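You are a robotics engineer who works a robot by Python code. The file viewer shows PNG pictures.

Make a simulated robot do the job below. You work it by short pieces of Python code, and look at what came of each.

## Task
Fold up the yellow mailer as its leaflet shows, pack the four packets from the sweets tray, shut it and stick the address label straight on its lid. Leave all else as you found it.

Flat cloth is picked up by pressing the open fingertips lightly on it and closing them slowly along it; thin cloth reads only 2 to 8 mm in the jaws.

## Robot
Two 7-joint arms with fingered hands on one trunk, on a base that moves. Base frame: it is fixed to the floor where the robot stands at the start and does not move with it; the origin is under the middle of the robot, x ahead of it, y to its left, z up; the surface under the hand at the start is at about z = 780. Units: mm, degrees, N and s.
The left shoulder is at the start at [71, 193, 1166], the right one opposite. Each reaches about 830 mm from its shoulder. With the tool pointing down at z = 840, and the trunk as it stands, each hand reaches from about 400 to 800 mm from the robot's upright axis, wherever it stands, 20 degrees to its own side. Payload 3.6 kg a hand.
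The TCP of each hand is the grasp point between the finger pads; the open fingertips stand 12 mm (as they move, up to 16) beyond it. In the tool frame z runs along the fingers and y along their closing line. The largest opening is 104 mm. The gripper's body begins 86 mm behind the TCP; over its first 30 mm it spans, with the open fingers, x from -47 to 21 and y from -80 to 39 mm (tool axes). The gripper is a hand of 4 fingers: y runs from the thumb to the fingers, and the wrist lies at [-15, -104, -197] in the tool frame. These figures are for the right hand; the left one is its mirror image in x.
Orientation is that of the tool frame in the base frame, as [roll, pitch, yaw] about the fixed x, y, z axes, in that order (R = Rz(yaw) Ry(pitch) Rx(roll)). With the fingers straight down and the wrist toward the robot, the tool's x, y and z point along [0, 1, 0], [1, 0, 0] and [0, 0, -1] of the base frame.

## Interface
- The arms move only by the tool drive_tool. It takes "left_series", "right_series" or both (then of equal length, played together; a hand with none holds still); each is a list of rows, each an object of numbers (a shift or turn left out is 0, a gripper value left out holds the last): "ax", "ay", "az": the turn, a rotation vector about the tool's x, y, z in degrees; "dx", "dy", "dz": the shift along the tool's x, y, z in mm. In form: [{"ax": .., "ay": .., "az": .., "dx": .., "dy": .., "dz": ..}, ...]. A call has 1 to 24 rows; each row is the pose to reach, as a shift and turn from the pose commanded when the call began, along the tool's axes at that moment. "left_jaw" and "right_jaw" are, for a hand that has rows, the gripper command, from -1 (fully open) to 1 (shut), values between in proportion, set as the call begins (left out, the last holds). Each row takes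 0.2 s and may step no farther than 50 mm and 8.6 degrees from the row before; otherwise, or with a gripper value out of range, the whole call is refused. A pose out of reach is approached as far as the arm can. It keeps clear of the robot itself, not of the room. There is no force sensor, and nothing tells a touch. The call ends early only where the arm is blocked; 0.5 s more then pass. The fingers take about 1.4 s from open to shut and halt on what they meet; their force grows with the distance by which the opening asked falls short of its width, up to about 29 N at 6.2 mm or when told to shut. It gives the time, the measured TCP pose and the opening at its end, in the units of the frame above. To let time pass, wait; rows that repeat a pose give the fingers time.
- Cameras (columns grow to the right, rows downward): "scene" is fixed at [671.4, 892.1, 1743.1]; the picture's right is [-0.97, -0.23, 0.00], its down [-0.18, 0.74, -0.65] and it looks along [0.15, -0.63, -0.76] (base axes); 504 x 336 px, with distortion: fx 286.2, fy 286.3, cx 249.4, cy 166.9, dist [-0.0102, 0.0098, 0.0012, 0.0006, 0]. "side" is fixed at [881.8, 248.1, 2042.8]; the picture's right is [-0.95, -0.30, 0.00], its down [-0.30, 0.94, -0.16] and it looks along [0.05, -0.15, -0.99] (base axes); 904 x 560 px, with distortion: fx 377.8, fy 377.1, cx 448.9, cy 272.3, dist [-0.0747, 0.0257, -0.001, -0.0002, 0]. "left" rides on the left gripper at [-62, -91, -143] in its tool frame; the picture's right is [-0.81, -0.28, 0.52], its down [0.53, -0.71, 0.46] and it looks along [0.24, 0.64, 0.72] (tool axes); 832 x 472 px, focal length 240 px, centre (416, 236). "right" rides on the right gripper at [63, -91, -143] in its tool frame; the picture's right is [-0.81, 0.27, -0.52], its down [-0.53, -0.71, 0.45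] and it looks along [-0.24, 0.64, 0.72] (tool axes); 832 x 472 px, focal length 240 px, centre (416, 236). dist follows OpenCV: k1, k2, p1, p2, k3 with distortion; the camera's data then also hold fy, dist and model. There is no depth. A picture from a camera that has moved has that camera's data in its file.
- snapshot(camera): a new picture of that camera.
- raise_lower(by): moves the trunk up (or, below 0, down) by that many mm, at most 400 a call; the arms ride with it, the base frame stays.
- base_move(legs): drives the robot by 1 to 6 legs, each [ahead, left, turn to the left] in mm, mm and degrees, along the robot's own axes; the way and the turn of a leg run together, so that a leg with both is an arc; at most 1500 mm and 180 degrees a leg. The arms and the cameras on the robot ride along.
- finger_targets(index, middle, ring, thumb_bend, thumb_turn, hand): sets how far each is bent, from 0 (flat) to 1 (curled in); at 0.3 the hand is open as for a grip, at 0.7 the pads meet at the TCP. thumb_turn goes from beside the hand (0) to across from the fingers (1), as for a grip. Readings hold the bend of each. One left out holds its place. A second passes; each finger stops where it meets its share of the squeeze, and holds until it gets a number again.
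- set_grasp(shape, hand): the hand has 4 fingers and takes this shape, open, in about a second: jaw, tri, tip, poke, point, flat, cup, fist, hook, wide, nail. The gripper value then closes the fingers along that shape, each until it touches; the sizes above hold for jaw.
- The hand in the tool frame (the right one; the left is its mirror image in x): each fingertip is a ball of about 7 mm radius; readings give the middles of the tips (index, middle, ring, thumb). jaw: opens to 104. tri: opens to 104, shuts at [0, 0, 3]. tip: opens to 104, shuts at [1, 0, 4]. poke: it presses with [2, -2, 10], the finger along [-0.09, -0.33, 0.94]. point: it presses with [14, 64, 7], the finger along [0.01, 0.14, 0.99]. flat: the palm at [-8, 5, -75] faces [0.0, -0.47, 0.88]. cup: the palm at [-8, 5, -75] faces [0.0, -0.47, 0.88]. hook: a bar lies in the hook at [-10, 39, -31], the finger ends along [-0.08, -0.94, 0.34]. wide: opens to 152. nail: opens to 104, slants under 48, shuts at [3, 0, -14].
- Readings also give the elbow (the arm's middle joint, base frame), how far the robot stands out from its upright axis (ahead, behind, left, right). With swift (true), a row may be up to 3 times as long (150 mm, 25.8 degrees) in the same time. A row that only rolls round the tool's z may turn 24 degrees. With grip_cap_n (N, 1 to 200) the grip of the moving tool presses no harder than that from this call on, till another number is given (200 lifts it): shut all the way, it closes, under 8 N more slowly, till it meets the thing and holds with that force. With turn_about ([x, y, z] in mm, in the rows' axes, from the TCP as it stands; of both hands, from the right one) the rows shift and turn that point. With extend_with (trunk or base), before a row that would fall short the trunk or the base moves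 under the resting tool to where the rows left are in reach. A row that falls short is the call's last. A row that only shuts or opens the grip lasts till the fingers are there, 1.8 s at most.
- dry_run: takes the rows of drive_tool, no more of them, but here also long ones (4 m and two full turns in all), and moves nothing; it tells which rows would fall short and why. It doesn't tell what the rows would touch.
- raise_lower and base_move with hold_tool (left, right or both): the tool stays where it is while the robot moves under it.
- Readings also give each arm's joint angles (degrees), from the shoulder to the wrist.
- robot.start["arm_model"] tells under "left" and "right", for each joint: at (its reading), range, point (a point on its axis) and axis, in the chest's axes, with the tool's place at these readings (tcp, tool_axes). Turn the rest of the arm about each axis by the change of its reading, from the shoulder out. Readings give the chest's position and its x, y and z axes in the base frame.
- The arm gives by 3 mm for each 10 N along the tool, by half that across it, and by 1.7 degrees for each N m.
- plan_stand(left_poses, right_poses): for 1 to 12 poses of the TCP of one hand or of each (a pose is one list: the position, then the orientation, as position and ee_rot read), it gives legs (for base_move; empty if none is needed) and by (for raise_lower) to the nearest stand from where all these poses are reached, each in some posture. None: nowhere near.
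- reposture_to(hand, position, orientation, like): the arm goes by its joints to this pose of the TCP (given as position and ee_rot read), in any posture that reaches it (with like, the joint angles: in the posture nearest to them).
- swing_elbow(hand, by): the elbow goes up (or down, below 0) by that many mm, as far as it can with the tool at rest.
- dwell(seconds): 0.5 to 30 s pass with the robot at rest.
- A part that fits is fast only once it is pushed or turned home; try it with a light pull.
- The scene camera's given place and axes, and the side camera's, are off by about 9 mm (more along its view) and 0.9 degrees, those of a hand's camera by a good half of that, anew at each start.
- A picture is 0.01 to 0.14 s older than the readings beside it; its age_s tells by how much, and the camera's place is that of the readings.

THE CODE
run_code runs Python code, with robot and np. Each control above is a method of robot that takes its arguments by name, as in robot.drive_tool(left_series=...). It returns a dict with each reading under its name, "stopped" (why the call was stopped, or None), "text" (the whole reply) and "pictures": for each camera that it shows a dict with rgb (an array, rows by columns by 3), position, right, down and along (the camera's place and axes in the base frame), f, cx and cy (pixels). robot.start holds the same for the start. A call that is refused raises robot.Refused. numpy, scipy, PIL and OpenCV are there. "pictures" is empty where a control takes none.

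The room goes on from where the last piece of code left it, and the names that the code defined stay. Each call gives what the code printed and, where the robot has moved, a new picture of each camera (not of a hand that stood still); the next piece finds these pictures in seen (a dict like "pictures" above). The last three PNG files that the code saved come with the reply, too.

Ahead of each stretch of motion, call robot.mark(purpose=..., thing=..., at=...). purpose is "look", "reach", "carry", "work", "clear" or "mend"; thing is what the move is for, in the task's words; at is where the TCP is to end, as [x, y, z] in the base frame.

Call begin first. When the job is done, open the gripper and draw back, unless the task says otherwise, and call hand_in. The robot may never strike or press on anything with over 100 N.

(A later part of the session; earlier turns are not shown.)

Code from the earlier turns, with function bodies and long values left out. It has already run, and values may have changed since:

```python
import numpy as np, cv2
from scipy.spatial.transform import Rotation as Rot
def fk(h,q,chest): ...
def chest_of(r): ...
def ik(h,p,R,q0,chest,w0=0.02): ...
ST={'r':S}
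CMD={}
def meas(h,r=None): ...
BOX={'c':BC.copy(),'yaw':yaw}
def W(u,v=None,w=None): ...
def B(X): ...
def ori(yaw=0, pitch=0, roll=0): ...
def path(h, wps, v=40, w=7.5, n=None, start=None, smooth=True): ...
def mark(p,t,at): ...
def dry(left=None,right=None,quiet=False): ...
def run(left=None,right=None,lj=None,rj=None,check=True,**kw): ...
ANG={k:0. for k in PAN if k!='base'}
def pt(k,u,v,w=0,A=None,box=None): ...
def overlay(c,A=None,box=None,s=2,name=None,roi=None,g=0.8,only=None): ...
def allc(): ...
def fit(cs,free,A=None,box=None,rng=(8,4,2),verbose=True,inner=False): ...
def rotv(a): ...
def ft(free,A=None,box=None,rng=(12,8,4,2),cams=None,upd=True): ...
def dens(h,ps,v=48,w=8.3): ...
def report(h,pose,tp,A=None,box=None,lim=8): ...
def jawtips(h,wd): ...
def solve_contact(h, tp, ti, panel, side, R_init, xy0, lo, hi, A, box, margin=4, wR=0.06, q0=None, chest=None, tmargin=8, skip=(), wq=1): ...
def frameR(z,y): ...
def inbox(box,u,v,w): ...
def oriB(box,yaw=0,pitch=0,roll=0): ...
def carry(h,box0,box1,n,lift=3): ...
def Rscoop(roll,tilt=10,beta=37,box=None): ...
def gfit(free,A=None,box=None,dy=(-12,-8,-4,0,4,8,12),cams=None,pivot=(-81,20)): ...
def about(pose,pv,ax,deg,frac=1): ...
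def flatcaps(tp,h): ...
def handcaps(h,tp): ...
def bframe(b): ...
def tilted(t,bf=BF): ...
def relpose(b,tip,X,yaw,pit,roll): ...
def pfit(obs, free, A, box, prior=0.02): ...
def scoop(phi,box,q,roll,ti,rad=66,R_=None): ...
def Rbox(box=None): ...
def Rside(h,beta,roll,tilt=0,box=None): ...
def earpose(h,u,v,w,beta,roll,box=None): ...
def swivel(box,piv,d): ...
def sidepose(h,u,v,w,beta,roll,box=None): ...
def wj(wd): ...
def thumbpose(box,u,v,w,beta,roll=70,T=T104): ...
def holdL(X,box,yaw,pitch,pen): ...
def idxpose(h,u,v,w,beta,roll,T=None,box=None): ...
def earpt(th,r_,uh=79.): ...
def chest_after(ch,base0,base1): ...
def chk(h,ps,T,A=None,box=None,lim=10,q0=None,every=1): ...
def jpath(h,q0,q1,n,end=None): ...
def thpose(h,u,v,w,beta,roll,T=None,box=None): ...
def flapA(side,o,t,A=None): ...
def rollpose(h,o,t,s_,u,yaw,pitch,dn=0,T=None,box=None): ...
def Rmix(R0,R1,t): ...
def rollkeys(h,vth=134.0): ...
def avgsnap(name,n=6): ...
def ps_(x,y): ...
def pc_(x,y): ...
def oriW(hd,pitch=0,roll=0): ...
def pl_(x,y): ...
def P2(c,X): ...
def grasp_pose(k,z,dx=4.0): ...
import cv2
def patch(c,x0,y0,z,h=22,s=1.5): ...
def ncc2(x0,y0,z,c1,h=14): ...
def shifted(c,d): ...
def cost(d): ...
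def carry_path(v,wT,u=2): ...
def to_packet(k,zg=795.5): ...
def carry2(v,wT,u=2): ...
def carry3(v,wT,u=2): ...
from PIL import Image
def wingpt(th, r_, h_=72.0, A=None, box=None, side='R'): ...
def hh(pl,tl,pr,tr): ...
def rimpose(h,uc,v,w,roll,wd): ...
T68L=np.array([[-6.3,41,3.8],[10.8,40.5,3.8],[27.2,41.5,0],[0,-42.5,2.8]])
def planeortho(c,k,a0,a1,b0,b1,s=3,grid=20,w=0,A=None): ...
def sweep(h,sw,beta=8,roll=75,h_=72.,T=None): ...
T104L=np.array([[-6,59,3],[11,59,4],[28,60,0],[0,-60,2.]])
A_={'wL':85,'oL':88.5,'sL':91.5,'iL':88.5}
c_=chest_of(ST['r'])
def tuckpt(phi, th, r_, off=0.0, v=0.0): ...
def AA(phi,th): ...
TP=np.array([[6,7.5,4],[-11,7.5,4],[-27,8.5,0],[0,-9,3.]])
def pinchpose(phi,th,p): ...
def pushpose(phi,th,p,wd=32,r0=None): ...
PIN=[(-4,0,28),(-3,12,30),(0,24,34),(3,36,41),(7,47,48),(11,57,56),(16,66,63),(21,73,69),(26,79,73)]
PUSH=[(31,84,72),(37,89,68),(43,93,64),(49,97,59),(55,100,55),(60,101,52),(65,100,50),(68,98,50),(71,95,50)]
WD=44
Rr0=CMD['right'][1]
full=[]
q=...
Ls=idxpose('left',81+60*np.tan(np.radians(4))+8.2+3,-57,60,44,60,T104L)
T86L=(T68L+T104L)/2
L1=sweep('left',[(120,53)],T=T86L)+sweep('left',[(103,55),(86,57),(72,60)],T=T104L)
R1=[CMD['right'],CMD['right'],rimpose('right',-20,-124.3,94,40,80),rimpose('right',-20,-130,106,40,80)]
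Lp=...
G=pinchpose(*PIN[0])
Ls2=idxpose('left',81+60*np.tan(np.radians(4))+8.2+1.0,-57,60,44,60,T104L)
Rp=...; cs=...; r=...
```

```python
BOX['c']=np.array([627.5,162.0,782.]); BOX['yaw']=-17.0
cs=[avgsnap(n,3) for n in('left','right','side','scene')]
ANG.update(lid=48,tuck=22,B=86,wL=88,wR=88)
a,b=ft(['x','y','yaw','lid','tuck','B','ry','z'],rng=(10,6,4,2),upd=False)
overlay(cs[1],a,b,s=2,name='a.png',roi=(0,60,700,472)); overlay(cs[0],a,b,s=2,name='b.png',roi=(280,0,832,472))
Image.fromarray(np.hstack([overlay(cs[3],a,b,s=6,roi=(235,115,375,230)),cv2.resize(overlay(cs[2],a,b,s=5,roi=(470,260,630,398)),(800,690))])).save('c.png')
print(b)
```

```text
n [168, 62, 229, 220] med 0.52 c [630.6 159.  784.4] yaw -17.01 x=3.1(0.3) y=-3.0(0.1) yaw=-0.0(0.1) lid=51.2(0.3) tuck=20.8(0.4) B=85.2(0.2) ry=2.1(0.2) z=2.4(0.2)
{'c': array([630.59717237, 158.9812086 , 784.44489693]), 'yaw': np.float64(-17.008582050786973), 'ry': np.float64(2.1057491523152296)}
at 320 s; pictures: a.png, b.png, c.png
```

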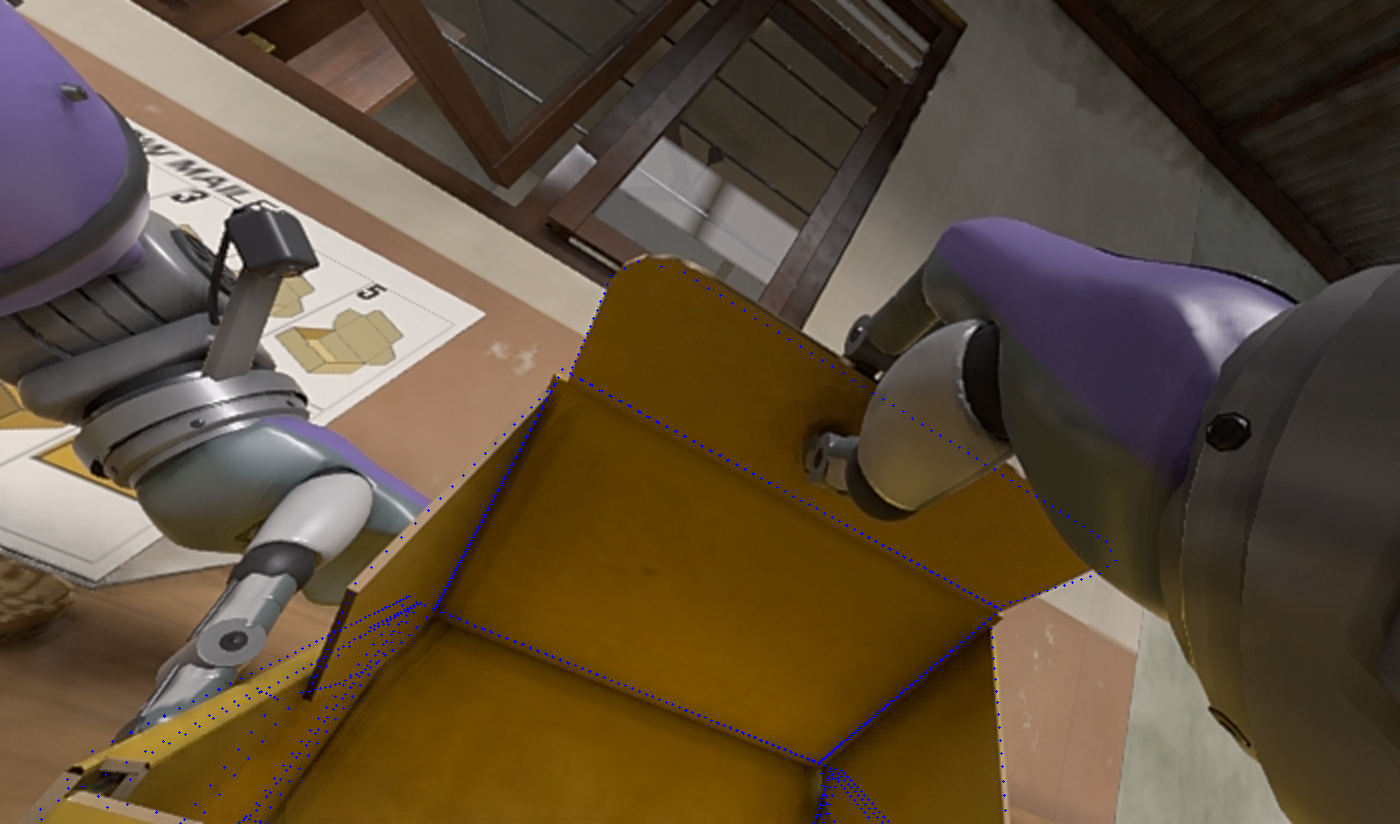

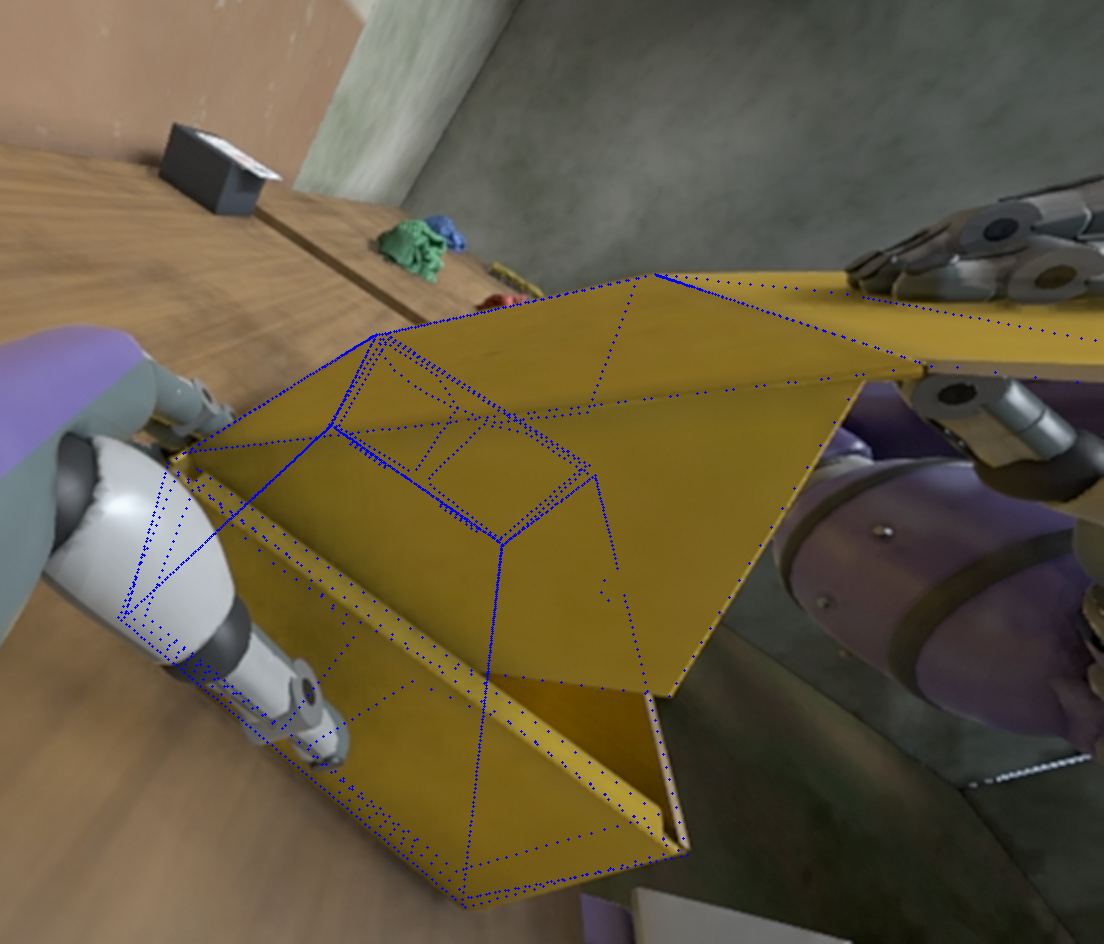

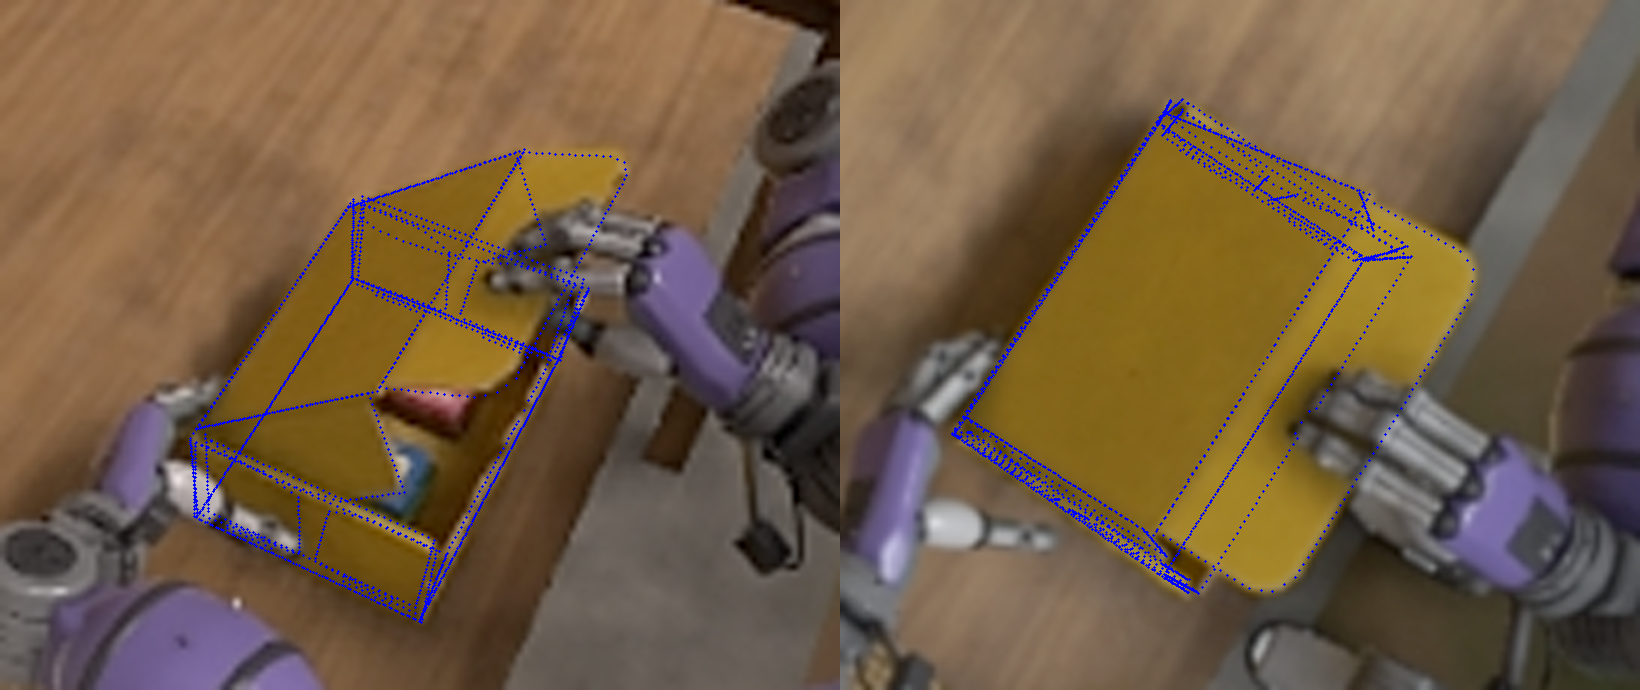

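```python
a2,b2=fit(cs[:2],['tuck'],{**a,'tuck':17},b,(6,4,2),inner=True)
pm,Rm=meas('right')
C=pt('lid',322.5,15,0,a2,b); Ct=Rm.T@(C-pm); dt=Rm.T@(pt('tuck',422.5,15,0,a2,b)-C)/100
print('crease in tool',Ct.round(1),'tuck dir',dt.round(2),np.degrees(np.arctan2(dt[1],-dt[2])).round(1))
print('rot defl',np.degrees(Rot.from_matrix(CMD['right'][1].T@Rm).as_rotvec()).round(2),'pos',(CMD['right'][1].T@(pm-CMD['right'][0])).round(1))
pl,Rl=meas('left'); print('left defl',(B(pl)-B(CMD['left'][0])).round(1),ST['r']['left_fingertips'])
BOX['c']=np.array([626.6,161.0,782.]); BOX['yaw']=-17.0; ANG.update(B=86)
print('crease now',B(C).round(1),'radius',np.linalg.norm((B(C)-B(pt('B',163.7,15)))[[0,2]]).round(1))
lead=np.degrees(np.arctan2(dt[1],-dt[2]))
def clamp(phi,p,comp=1.5):
    R_=ori(0,p); Cc=pt('lid',322.5-comp,B(C)[1],0,{'lid':phi+90-ANG['B']})
    return (Cc-R_@Ct,R_)
q=np.array(ST['r']['right_joint angles']); c_=chest_of(ST['r'])
CL=[(43,73),(37,75),(30,78),(23,81),(16,84),(9,87),(3,89),(-2,90)]
for ph,p in CL:
    x=clamp(ph,p); q,e1,e2=ik('right',x[0],x[1],q,c_); print(ph,p,round(p-lead-ph),B(x[0]).round(),q.round(),round(e1,1),report('right',x,TP,AA(ph,p-lead-ph),lim=25))
print(B(pm).round(1),B(CMD['right'][0]).round(1))
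dry(None,[clamp(*x) for x in CL])
```

```text
n [163, 63] med 0.5 c [630.6 159.  784.4] yaw -17.01 tuck=20.9(0.3)
crease in tool [ -2.3 -10.3  41.3] tuck dir [ 0.01  0.14 -0.99] 8.1
rot defl [-0.3   0.5   0.06] pos [-0.   4.7 -6.1]
left defl [0.9 2.3 1.8] [[-5.5, 63.0, 1.0], [10.5, 59.5, 4.1], [26.7, 60.0, 0.2], [0.5, -59.0, 1.3]]
crease now [-15.5  14.2 195.2] radius 152.2
43 73 22 [-57.  17. 220.] [  67.   22.  -99.  131.  -78. -104.   73.] 0.0 f0-tuck:3 f1-tuck:3 f2-tuck:4 th-tuck:-5
37 75 30 [-45.  17. 229.] [  69.   22.  -98.  130.  -78. -103.   74.] 0.0 f0-tuck:3 f1-tuck:3 f2-tuck:4 th-tuck:-4
30 78 40 [-30.  17. 237.] [  70.   23.  -97.  128.  -78. -101.   76.] 0.0 f0-tuck:3 f1-tuck:3 f2-tuck:3 th-tuck:-4
23 81 50 [-14.  17. 244.] [  72.   24.  -96.  125.  -78. -100.   79.] 0.0 f0-tuck:3 f1-tuck:3 f2-tuck:3 th-tuck:-4
16 84 60 [  3.  17. 248.] [ 74.  24. -95. 122. -78. -98.  83.] 0.0 f0-tuck:3 f1-tuck:3 f2-tuck:3 th-tuck:-4
9 87 70 [ 21.  17. 250.] [ 76.  24. -95. 118. -79. -97.  87.] 0.0 f0-tuck:2 f1-tuck:2 f2-tuck:3 th-tuck:-4
3 89 78 [ 37.  17. 251.] [ 77.  24. -95. 114. -79. -96.  90.] 0.0 f0-tuck:2 f1-tuck:2 f2-tuck:3 th-tuck:-4
-2 90 84 [ 51.  17. 250.] [ 77.  24. -94. 111. -79. -95.  92.] 0.0 f0-tuck:2 f1-tuck:2 f2-tuck:3 th-tuck:-4
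[-52.2  16.  217. ] [-47.7  16.1 210.7]
every row is in reach
right fingertips at the last pose, as now bent (base frame): [[686.0, 168.0, 1038.0], [681.0, 150.0, 1039.0], [673.0, 135.0, 1039.0], [682.0, 162.0, 1026.0]]
at 320 s; pictures: scene, side
```

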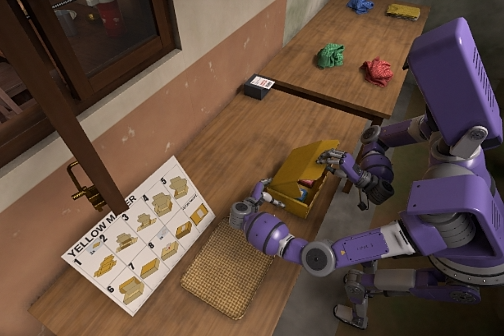

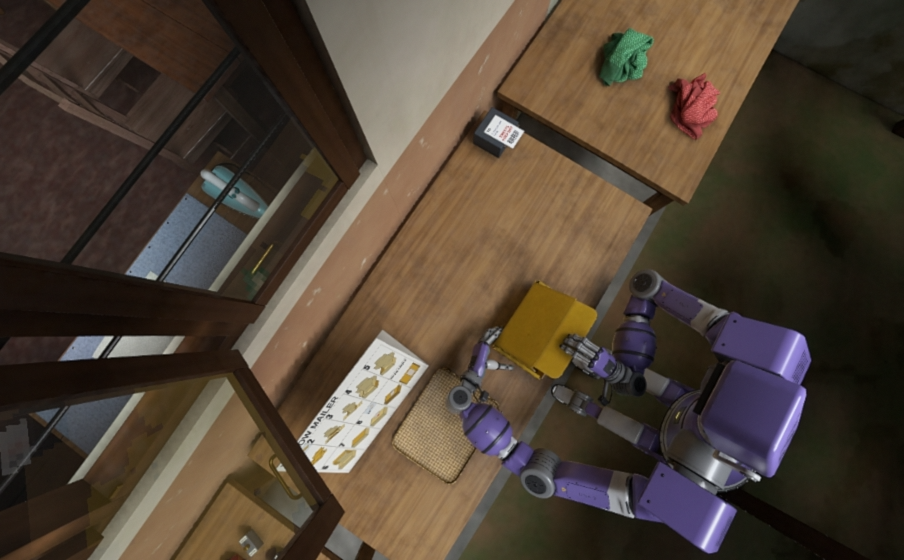

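```python
Rp=[clamp(43.5,73,4)]+[clamp(*x,2.5) for x in CL[1:5]]
mark('work','tuck flap of the mailer lid',clamp(*CL[-1])[0])
r=run(None,Rp)
pm,Rm=meas('right'); print('defl',(CMD['right'][1].T@(pm-CMD['right'][0])).round(1),r['right_gripper_width'],r['right_fingertips'])
cs=allc(); ANG.update(lid=20,tuck=55)
a,b=ft(['x','y','yaw','lid','tuck','ry','z'],rng=(12,8,4,2),upd=False)
overlay(cs[1],a,b,s=2,name='a.png',roi=(0,60,700,472)); overlay(cs[0],a,b,s=2,name='b.png',roi=(280,0,832,472))
```

```text
defl [ 1.5  3.8 -1.7] 5.0 [[6.8, 6.4, 4.3], [-10.8, 6.5, 4.0], [-27.6, 7.2, 0.6], [-0.1, -7.0, 0.5]]
n [97, 40, 289, 385] med 0.6 c [630.6 159.9 781.5] yaw -16.71 x=4.0(0.2) y=-1.1(0.1) yaw=0.3(0.1) lid=21.4(0.2) tuck=49.2(1.1) ry=-0.5(0.1) z=-0.5(0.2)
at 321 s; pictures: scene, right, side, a.png, b.png
```

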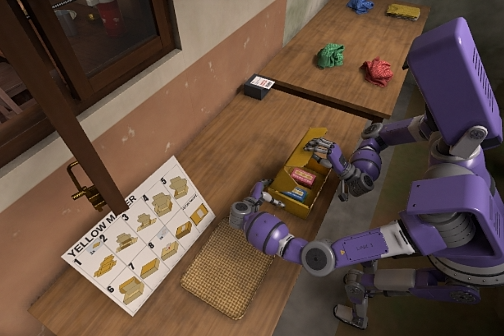

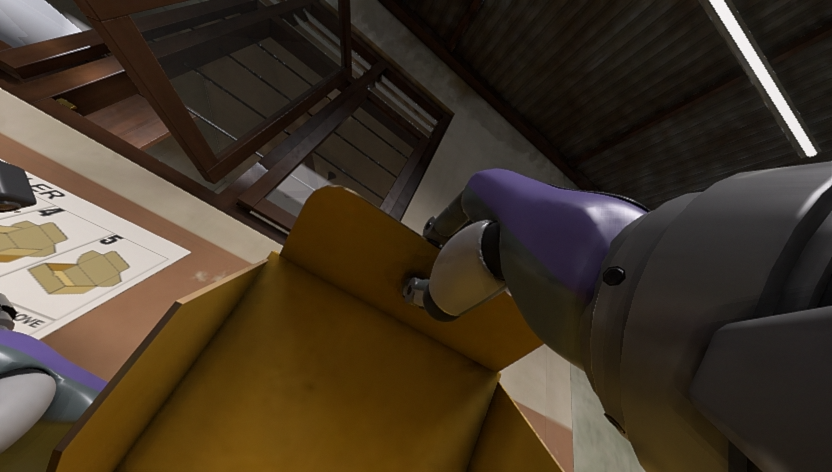

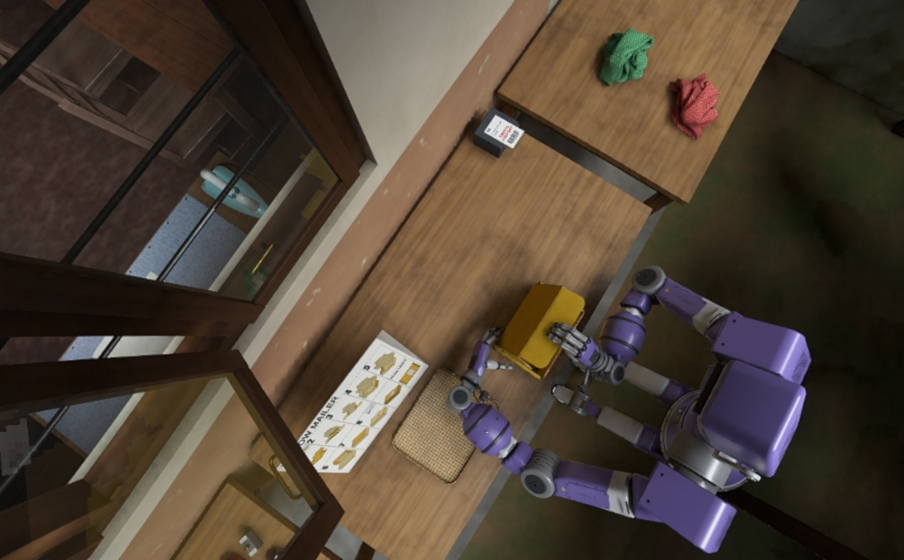

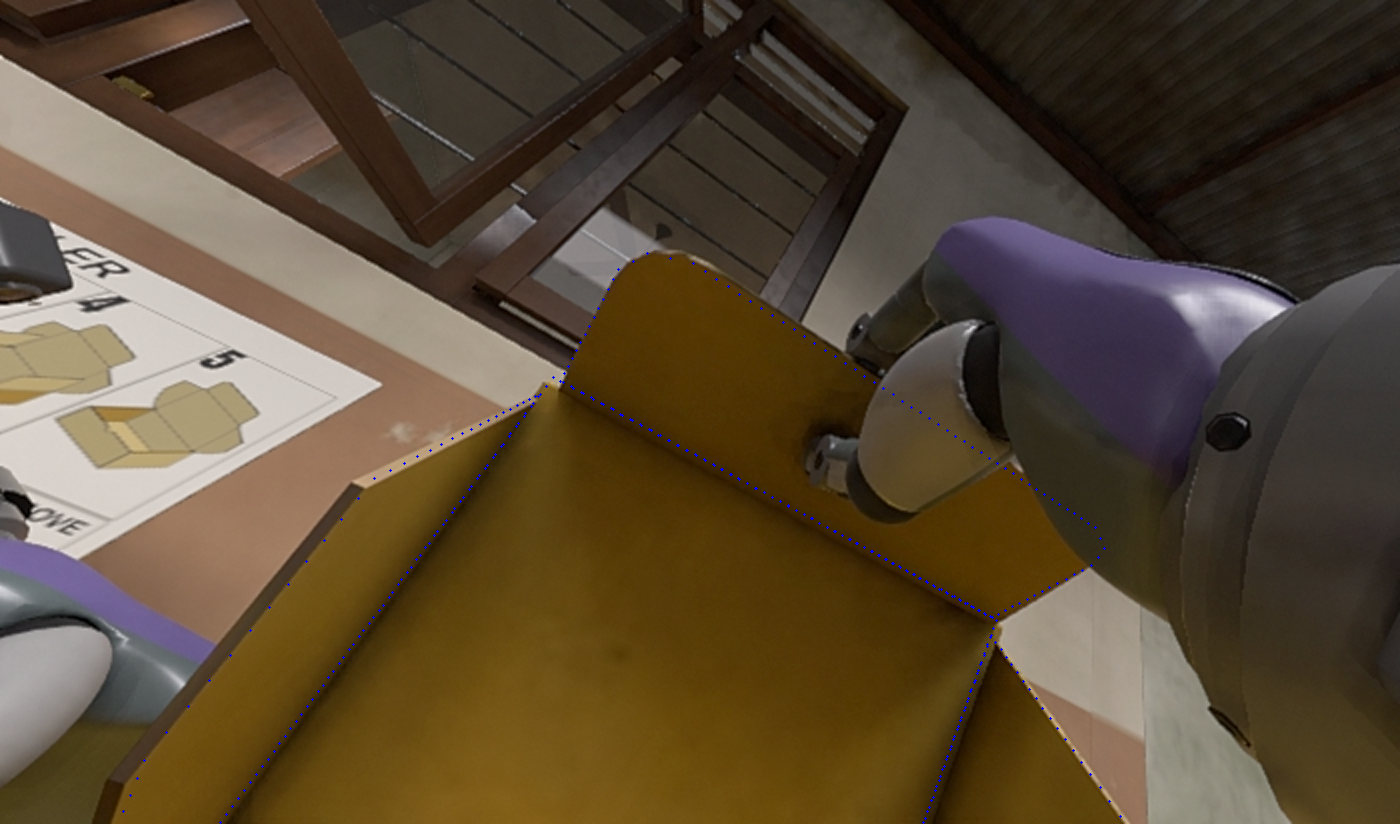

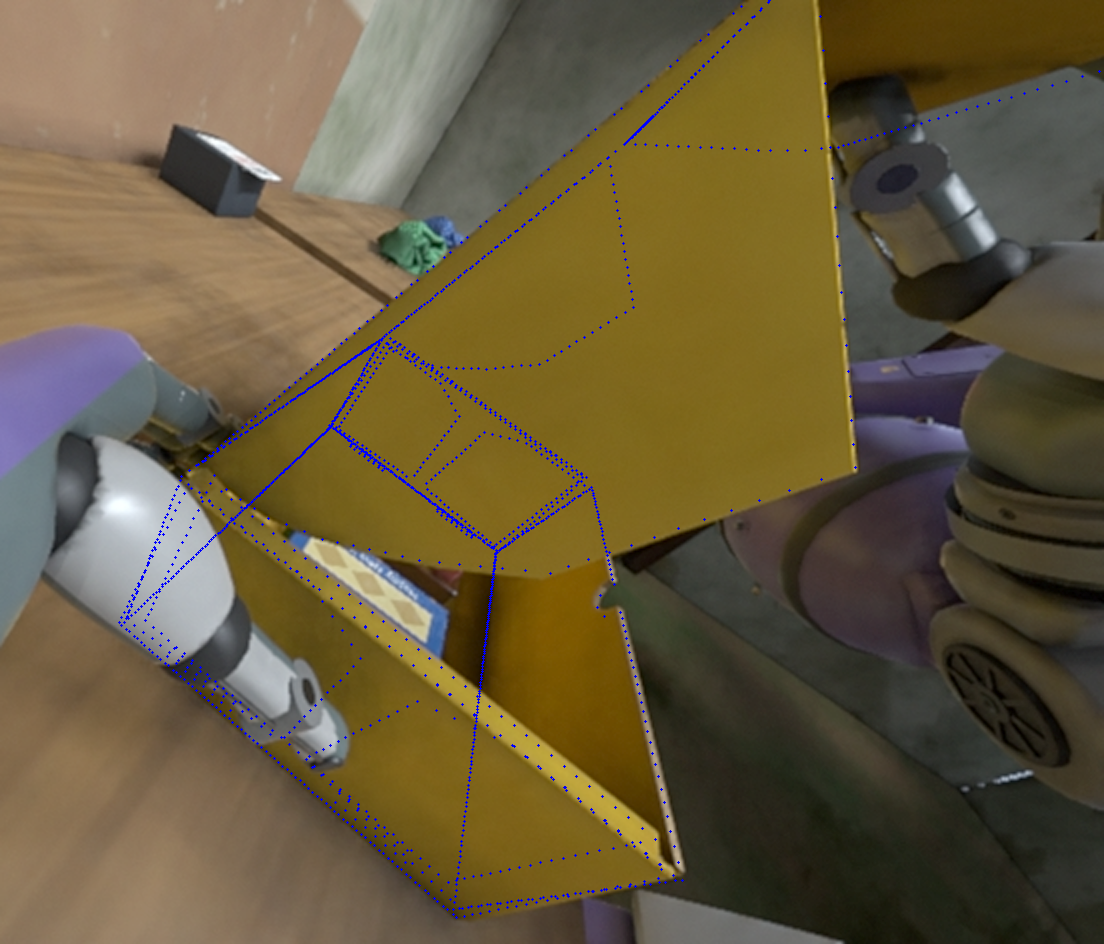

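```python
pl,Rl=meas('left'); print('left defl',(B(pl)-B(CMD['left'][0])).round(1),ST['r']['left_fingertips'])
pm,Rm=meas('right'); print(ST['r']['right_elbow'],ST['r']['right_joint angles'],ST['r']['chest position'])
BOX['c']=np.array([630.0,160.0,782.]); BOX['yaw']=-16.8
Pp=pm+Rm@np.array([0,-0.3,2.5]); Hn=B(pt('B',163.7,15)); Cn=B(pt('lid',322.5,15,0,a,b)); Pb=B(Pp)
d=(Pb-Cn)[[0,2]]; print('crease',Cn.round(1),'pinch',Pb.round(1),'r',np.linalg.norm(d).round(1),'a',np.degrees(np.arctan2(-d[0],d[1])).round(1),'phi',np.degrees(np.arctan2(Hn[0]-Cn[0],Cn[2]-Hn[2])).round(1))
VT=B(CMD['right'][0])[1]
def pin2(phi,th,p,r_=41.,comp=3.5):
    R_=ori(0,p); dl=Rbox()@np.array([np.sin(np.radians(phi)),0,-np.cos(np.radians(phi))])
    return (tuckpt(phi,th,r_,0,VT)+comp*dl-R_@np.array([0,-0.3,2.5]),R_)
print(B(pin2(17.5,47,84)[0]).round(1),B(CMD['right'][0]).round(1))
PB=[(18,54,86),(18,62,88),(19,70,90),(19,78,92),(20,85,94),(20,92,96),(20,97,97)]
q=np.array(ST['r']['right_joint angles']); c_=chest_of(ST['r'])
for x_ in PB:
    x=pin2(*x_); q,e1,e2=ik('right',x[0],x[1],q,c_); f=fk('right',q,c_); print(x_,B(x[0]).round(),q.round(),round(e1,1),report('right',x,TP,AA(*x_[:2]),lim=30))
print([np.shape(z) for z in f], f[2] if np.size(f[2])<30 else '')
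dry(None,[pin2(*x) for x in PB])
```

```text
left defl [3.3 1.4 3.2] [[-5.8, 58.2, 3.4], [10.5, 59.5, 4.1], [26.7, 60.0, 0.2], [0.5, -59.0, 1.3]]
[360.7, -57.2, 937.2] [66.9, 24.0, -88.1, 122.5, -81.9, -91.1, 80.5] [238.1, 279.9, 1176.2]
crease [ 37.6  15.1 233.8] pinch [  1.4  18.1 250.7] r 40.0 a 64.9 phi 18.0
[  0.6  16.5 248.8] [2.000e-01 1.650e+01 2.473e+02]
(18, 54, 86) [ -3.  17. 243.] [ 66.  25. -89. 120. -85. -91.  83.] 0.0 th-lid:29 f0-tuck:-3 f1-tuck:-3 f2-tuck:-3 th-tuck:2
(18, 62, 88) [ -4.  17. 238.] [ 66.  24. -90. 118. -87. -92.  86.] 0.0 f0-tuck:-4 f1-tuck:-4 f2-tuck:-3 th-tuck:2
(19, 70, 90) [ -7.  17. 230.] [ 66.  24. -92. 116. -90. -93.  88.] 0.0 f0-tuck:-4 f1-tuck:-4 f2-tuck:-3 th-tuck:3
(19, 78, 92) [ -7.  17. 225.] [ 66.  24. -92. 113. -93. -93.  90.] 0.0 f0-lid:30 f1-lid:30 f0-tuck:-4 f1-tuck:-4 f2-tuck:-3 th-tuck:3
(20, 85, 94) [ -8.  17. 218.] [ 65.  24. -93. 110. -95. -94.  92.] 0.0 f0-lid:29 f1-lid:29 f0-tuck:-5 f1-tuck:-5 f2-tuck:-3 th-tuck:3
(20, 92, 96) [ -7.  17. 213.] [ 65.  23. -94. 107. -97. -95.  94.] 0.0 f0-lid:29 f1-lid:29 f0-tuck:-5 f1-tuck:-5 f2-tuck:-3 th-tuck:3
(20, 97, 97) [ -5.  17. 210.] [ 66.  23. -94. 106. -98. -96.  96.] 0.0 f0-lid:29 f1-lid:29 f0-tuck:-5 f1-tuck:-5 f2-tuck:-3 th-tuck:3
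[(3,), (3, 3), (7, 3), (7, 3)] [[ 222.66862     155.0167     1166.70354   ]
 [ 204.96822      89.3627     1166.69674   ]
 [ 245.68038914   40.44136575 1098.08355444]
 [ 352.93594914  -49.22807321  927.75151616]
 [ 394.54161282   30.13375386  891.47579534]
 [ 450.08657818  215.95587809  864.08809063]
 [ 487.96956672  204.52562178  902.26742016]]
every row is in reach
right fingertips at the last pose, as now bent (base frame): [[635.0, 183.0, 998.0], [630.0, 166.0, 999.0], [622.0, 151.0, 999.0], [631.0, 177.0, 985.0]]
at 321 s; pictures: scene, side
```

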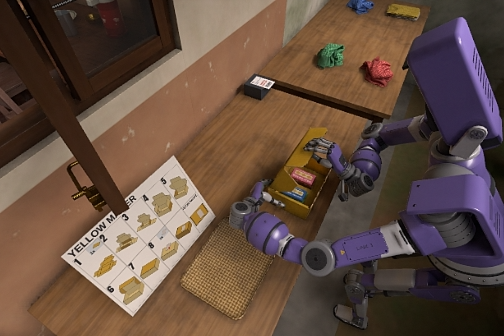

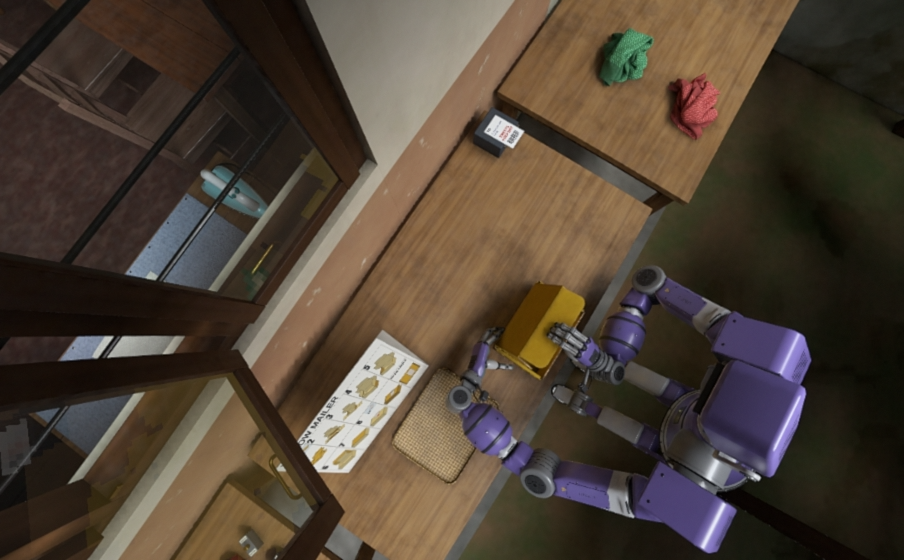

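```python
Rp=[pin2(*x,r_=40.) for x in PB]
mark('work','tuck flap of the mailer lid',Rp[-1][0])
r=run(None,Rp)
pm,Rm=meas('right'); print('defl',(B(pm)-B(CMD['right'][0])).round(1),r['right_gripper_width'],r['right_fingertips'])
pl,Rl=meas('left'); print('left defl',(B(pl)-B(CMD['left'][0])).round(1),ST['r']['left_fingertips'])
cs=allc(); ANG.update(lid=24,tuck=90)
a,b=ft(['x','y','yaw','lid','tuck','ry','z'],rng=(12,8,4,2),upd=False)
overlay(cs[1],a,b,s=2,name='a.png',roi=(0,60,700,472)); overlay(cs[0],a,b,s=2,name='b.png',roi=(280,0,832,472))
```

```text
defl [-3.3 -0.3  3.9] 4.3 [[6.8, 6.4, 4.3], [-10.8, 6.5, 4.0], [-28.2, 6.3, -0.1], [-1.0, -8.6, 0.6]]
left defl [3.2 1.6 3.1] [[-5.8, 58.2, 3.4], [10.5, 59.5, 4.1], [26.7, 60.0, 0.2], [0.5, -59.0, 1.3]]
n [104, 65, 359, 315] med 0.52 c [629.8 160.  780.6] yaw -17.12 x=-0.2(0.2) y=0.0(0.2) yaw=-0.3(0.1) lid=24.1(0.2) tuck=97.7(0.2) ry=0.5(0.1) z=-1.4(0.2)
at 323 s; pictures: scene, right, side, a.png, b.png
```

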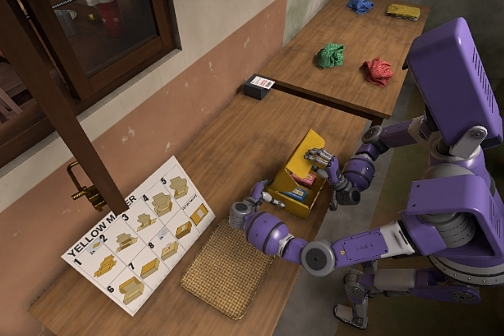

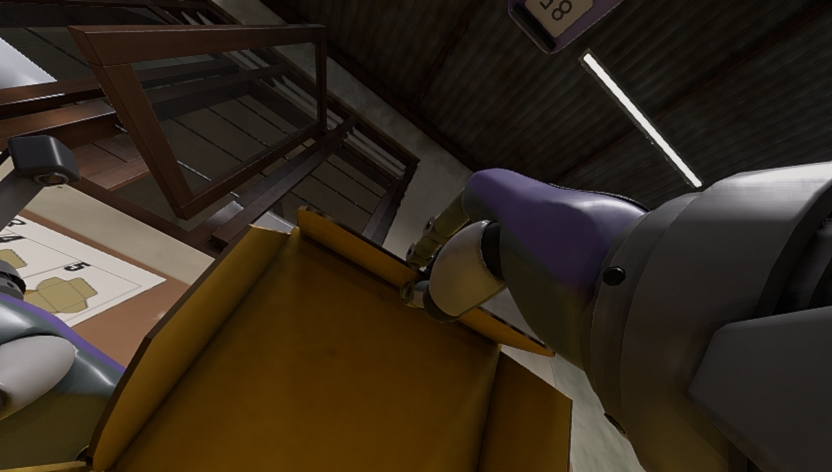

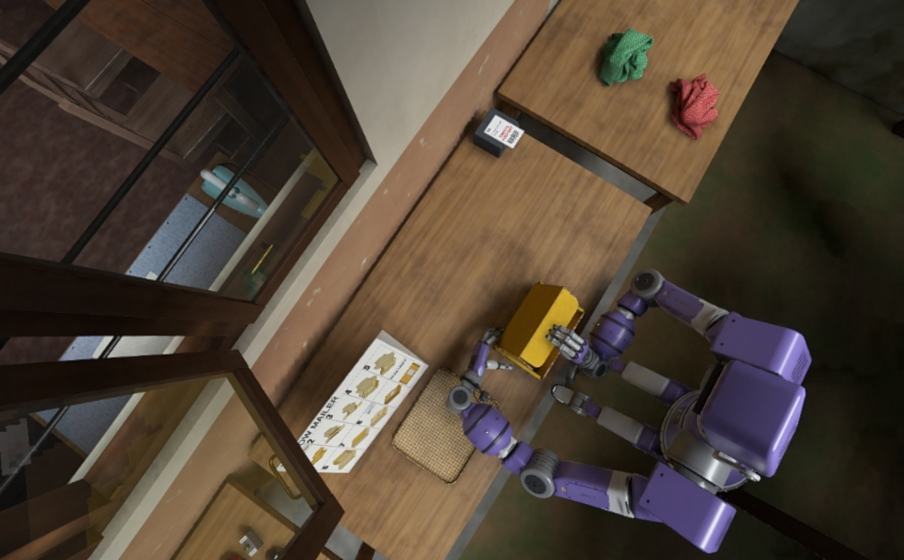

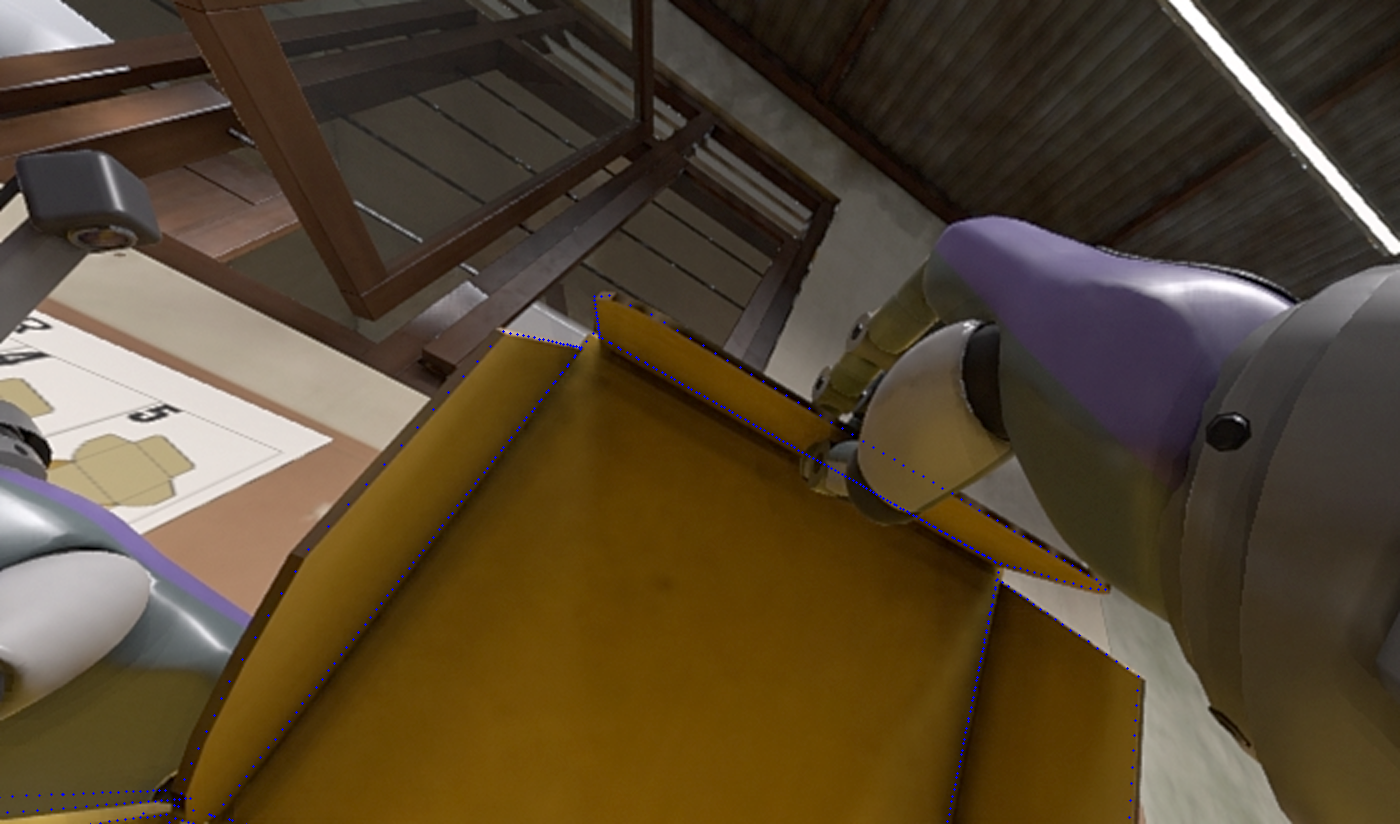

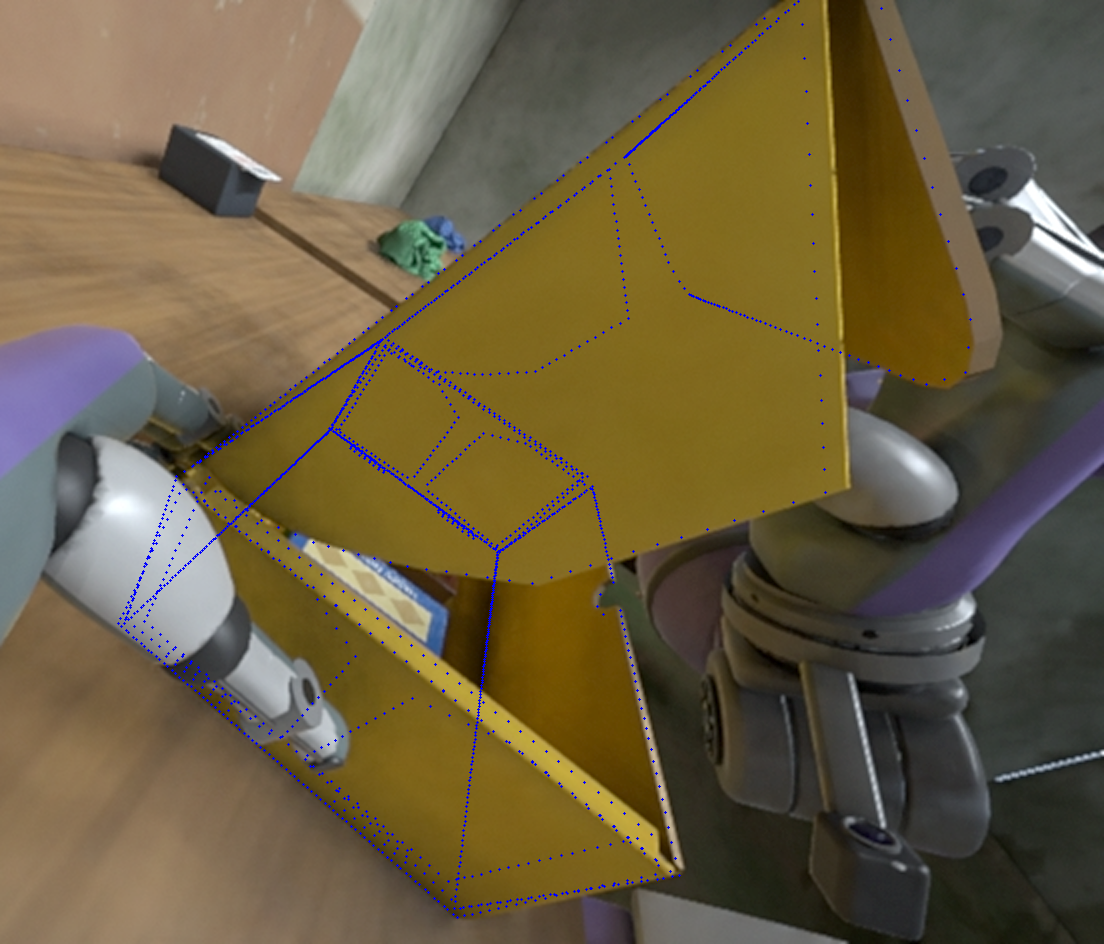

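```python
BOX['c']=np.array([629.6,160.0,782.]); BOX['yaw']=-17.0
WD=44
def push2(phi,th,p,r_,off=8.2,wd=44):
    R_=ori(0,p); return (tuckpt(phi,th,r_,off,VT)-R_@np.array([0,(wd+14)/2,4.]),R_)
E=push2(14,62,78,58,15)
Rp=[CMD['right']]+path('right',[E],n=4)
print([B(x[0]).round() for x in Rp], report('right',E,jawtips('right',44),AA(14,62),lim=20))
mark('reach','tuck flap of the mailer lid',E[0])
r=run(None,Rp,rj=wj(WD),grip_cap_n=200)
pm,Rm=meas('right'); print('defl',(B(pm)-B(CMD['right'][0])).round(1),r['right_gripper_width'],r['right_fingertips'])
cs=allc(); ANG.update(lid=18,tuck=62)
a,b=ft(['x','y','yaw','lid','tuck','wL','wR'],rng=(16,12,8,4,2),upd=False)
overlay(cs[1],a,b,s=2,name='a.png',roi=(0,60,700,472)); overlay(cs[0],a,b,s=2,name='b.png',roi=(280,0,832,472))
```

```text
[array([ -4.,  17., 210.]), array([ -6.,  17., 215.]), array([ -9.,  17., 224.]), array([-13.,  17., 233.]), array([-14.,  17., 238.])] f0-tuck:6 f1-tuck:6 f2-tuck:7
defl [ 2.7 -0.5  0.1] 44.2 [[5.9, 28.6, 4.3], [-10.8, 28.6, 4.3], [-27.4, 30.7, 0.7], [-0.5, -29.6, 2.8]]
n [195, 48, 311, 335] med 0.48 c [627.5 160.1 782. ] yaw -15.86 x=-2.1(0.2) y=0.1(0.2) yaw=1.1(0.1) lid=23.9(0.1) tuck=63.8(0.3) wL=86.4(0.2) wR=86.4(0.9)
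at 326 s; pictures: scene, right, side, a.png, b.png
```

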